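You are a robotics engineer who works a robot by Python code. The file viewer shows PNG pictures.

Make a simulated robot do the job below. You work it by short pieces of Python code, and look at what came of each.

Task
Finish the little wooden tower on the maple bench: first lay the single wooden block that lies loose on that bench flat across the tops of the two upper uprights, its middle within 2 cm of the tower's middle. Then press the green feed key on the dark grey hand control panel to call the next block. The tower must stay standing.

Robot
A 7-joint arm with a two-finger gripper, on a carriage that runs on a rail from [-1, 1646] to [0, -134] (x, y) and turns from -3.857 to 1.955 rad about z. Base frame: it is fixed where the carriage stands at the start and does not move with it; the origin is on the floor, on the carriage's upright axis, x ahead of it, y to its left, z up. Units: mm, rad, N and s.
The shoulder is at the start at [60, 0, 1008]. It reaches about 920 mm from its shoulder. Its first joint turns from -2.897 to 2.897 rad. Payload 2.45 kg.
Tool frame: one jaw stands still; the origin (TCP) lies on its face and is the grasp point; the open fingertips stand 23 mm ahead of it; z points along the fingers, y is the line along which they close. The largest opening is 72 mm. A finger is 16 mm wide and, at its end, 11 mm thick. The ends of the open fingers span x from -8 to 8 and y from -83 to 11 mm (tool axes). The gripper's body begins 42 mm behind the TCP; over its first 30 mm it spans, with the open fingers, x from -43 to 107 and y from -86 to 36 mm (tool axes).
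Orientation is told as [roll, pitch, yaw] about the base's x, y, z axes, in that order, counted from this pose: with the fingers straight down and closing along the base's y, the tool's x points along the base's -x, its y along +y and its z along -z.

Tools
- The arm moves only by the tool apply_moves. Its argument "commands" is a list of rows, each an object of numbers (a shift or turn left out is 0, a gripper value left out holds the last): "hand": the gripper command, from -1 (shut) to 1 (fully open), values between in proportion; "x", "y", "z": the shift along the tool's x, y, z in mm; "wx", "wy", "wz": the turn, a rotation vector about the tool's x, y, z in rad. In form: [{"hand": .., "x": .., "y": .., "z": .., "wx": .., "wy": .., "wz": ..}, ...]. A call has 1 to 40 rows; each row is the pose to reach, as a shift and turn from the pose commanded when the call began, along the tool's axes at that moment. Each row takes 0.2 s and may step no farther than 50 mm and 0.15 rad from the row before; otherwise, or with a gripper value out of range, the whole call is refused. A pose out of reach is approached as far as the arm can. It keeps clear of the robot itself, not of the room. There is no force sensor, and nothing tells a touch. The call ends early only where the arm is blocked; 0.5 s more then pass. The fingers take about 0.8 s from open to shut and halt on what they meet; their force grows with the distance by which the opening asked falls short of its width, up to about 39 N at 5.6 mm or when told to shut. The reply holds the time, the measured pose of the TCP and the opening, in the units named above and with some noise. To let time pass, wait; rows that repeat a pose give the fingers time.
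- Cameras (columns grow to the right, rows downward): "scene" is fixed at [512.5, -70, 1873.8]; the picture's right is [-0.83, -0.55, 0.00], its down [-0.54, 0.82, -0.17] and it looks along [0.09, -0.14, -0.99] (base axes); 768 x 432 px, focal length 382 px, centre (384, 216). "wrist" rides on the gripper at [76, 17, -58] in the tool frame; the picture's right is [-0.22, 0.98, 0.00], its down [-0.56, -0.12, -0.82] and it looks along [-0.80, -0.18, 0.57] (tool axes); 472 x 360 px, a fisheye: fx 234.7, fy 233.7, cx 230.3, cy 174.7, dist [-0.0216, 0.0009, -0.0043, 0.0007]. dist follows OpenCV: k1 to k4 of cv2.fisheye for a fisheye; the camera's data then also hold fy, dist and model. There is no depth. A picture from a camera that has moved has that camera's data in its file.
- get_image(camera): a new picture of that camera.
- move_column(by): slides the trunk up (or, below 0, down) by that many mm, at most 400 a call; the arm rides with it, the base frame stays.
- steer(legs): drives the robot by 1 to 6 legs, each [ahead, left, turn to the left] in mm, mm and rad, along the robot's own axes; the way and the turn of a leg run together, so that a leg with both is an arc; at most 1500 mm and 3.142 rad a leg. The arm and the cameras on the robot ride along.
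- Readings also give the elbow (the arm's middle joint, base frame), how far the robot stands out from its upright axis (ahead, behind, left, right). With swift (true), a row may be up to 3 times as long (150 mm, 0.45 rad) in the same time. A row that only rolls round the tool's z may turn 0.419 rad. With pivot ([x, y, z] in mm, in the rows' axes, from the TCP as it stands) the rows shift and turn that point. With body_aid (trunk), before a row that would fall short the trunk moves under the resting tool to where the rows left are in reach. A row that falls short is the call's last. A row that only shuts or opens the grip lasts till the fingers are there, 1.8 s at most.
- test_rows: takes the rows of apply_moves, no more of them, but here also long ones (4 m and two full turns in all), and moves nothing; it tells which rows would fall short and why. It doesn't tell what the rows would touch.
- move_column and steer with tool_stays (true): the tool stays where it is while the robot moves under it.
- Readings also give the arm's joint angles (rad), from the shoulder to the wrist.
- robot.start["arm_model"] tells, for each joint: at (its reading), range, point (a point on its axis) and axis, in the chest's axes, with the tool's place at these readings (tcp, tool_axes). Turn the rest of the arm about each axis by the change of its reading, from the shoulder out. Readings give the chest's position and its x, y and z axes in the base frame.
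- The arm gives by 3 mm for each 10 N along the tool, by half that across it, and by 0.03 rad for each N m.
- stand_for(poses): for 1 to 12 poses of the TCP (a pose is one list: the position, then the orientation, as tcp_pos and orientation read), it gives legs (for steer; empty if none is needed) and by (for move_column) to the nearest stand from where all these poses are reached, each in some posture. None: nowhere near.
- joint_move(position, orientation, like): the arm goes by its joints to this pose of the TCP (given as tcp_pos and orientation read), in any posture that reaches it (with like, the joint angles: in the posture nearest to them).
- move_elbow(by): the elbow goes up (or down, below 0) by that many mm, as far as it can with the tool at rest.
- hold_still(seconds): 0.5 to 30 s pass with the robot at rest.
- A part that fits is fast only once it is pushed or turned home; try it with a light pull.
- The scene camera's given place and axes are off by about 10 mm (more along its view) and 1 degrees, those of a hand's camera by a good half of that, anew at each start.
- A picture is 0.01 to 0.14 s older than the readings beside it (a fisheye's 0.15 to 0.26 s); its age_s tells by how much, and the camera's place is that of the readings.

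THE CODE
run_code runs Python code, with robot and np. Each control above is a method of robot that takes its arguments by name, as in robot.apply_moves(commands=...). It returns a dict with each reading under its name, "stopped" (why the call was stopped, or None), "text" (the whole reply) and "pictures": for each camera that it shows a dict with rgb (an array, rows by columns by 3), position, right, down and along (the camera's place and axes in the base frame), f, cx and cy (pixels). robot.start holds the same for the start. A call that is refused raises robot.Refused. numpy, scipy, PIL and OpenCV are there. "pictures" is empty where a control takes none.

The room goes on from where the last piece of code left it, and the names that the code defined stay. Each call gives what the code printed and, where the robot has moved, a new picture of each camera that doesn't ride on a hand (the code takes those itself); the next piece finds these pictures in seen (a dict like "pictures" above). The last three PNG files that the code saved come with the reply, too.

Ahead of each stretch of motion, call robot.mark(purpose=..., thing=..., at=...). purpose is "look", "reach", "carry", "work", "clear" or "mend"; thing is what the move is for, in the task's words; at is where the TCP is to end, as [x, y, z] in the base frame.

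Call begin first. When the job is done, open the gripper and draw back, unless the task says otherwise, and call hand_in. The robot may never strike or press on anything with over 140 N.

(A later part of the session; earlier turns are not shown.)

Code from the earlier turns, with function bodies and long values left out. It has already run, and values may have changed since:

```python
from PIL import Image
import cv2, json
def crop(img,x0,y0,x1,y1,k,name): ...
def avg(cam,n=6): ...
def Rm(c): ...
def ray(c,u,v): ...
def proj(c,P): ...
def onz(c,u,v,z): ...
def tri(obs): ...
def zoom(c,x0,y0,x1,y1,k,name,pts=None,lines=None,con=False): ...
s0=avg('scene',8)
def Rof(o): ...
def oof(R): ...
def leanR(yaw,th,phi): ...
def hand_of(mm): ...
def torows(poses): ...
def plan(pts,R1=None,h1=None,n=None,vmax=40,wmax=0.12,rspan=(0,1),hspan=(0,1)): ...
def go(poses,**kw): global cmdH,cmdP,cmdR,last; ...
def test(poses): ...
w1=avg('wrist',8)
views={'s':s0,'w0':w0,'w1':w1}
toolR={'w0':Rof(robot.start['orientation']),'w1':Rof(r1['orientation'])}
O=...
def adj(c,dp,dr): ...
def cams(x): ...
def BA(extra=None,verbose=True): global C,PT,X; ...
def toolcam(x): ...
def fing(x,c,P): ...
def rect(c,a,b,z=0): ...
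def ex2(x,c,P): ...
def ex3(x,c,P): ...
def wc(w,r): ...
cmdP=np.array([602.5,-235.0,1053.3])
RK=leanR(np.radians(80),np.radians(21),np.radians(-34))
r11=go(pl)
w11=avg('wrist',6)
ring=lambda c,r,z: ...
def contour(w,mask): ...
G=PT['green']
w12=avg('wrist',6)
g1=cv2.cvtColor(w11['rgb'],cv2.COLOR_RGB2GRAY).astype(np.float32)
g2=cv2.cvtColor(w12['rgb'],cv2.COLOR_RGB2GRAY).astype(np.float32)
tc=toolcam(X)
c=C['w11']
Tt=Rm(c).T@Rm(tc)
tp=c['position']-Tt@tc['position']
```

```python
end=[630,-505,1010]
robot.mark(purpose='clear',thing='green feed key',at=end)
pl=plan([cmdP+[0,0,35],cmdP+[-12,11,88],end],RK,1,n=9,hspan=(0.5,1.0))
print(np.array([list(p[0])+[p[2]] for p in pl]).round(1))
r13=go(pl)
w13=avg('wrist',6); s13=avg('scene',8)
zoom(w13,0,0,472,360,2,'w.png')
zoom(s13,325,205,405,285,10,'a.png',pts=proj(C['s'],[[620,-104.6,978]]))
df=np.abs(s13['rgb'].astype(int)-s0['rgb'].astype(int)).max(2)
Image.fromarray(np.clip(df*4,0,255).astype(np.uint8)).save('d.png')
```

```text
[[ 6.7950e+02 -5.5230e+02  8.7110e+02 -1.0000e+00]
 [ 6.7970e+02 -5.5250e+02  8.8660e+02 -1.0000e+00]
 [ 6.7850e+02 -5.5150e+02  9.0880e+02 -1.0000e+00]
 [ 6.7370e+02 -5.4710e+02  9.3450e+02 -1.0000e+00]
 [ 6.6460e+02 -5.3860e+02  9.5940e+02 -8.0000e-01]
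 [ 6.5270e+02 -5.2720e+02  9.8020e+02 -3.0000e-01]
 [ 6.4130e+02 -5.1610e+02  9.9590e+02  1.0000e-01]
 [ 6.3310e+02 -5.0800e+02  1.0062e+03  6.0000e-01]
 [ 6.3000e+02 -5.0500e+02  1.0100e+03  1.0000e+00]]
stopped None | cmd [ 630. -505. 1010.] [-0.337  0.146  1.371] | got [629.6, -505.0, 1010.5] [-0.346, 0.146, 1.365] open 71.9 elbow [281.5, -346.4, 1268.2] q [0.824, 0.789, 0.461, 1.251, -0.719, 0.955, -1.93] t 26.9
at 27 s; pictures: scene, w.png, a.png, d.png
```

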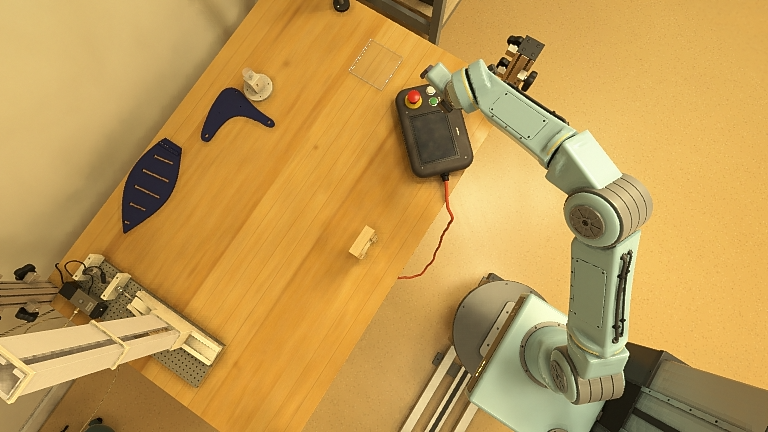

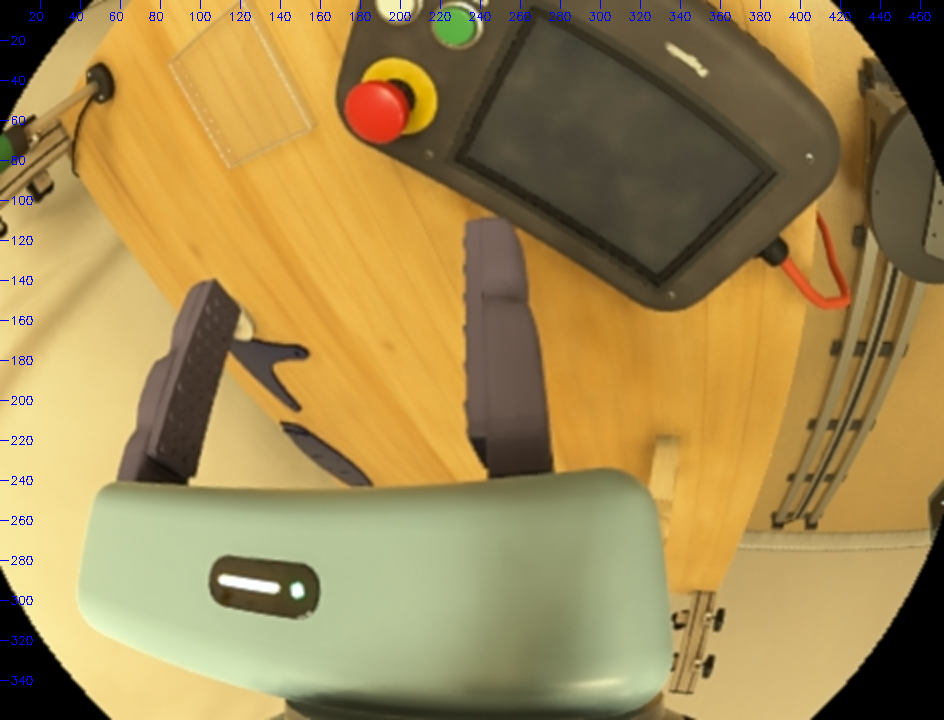

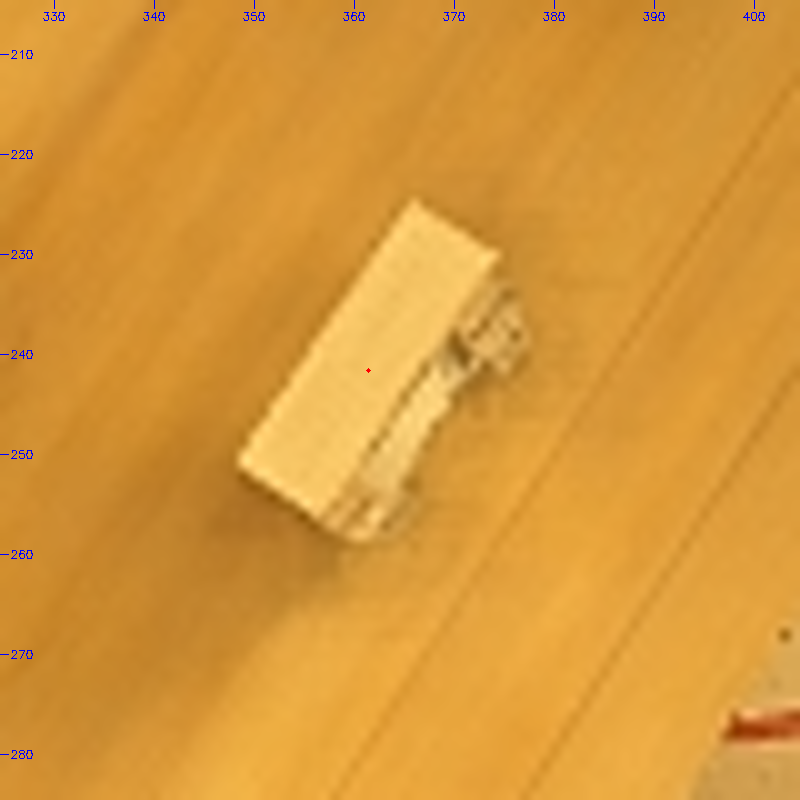

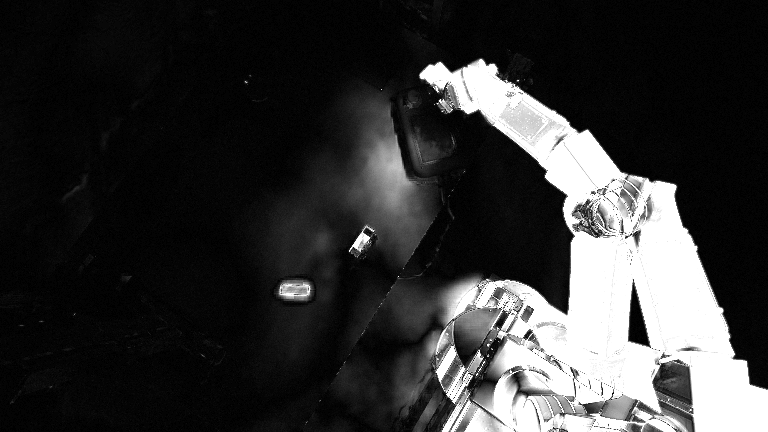

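```python
zoom(w1,30,180,90,255,8,'a.png')
zoom(w13,0,25,70,125,7,'b.png')
zoom(w13,165,0,265,80,8,'c.png')
K=np.array([onz(C['s'],u,v,978) for u,v in [(366,224.3),(374.8,230.2),(356.8,256.8),(348,250.8)]]); print(K.mean(0),(PT['topA']+PT['topB'])/2)
```

```text
[ 621.28894583 -106.81008429  978.        ] [ 619.90076957 -104.68265556  963.51323525]
at 27 s; pictures: a.png, b.png, c.png
```

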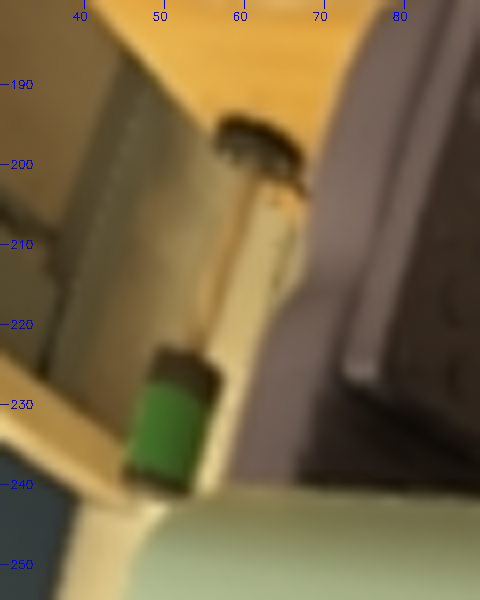

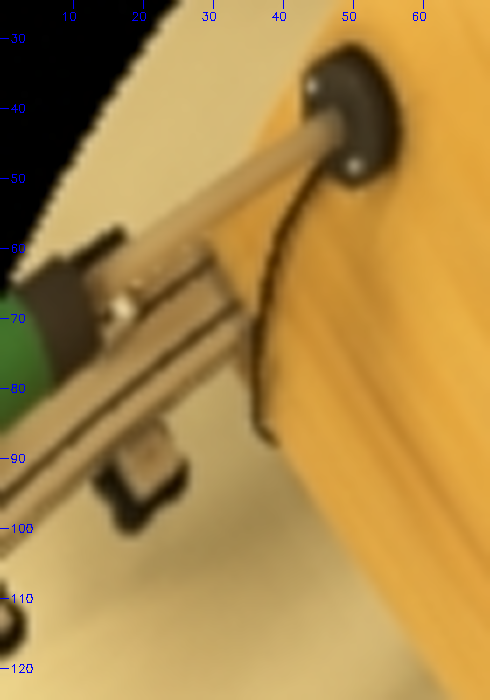

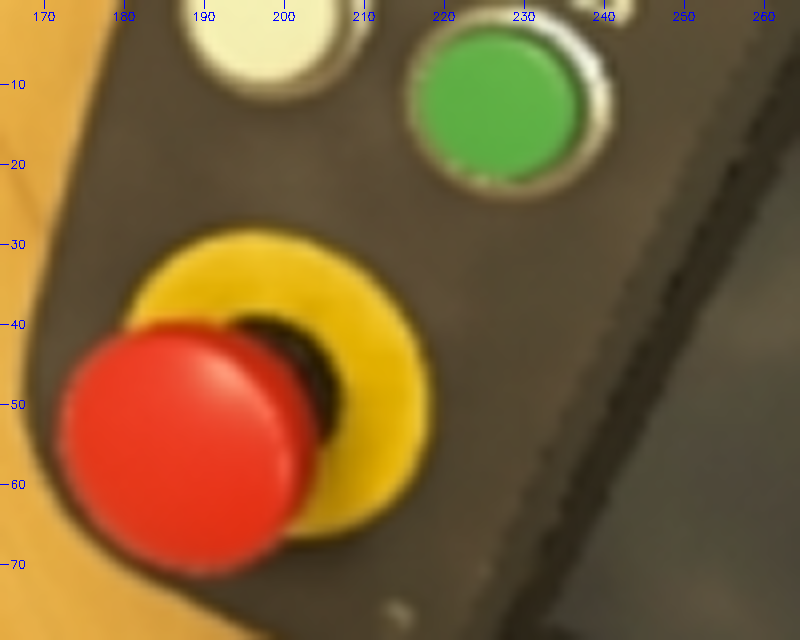

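Request:
hand_in()

```text
Handed in.
```

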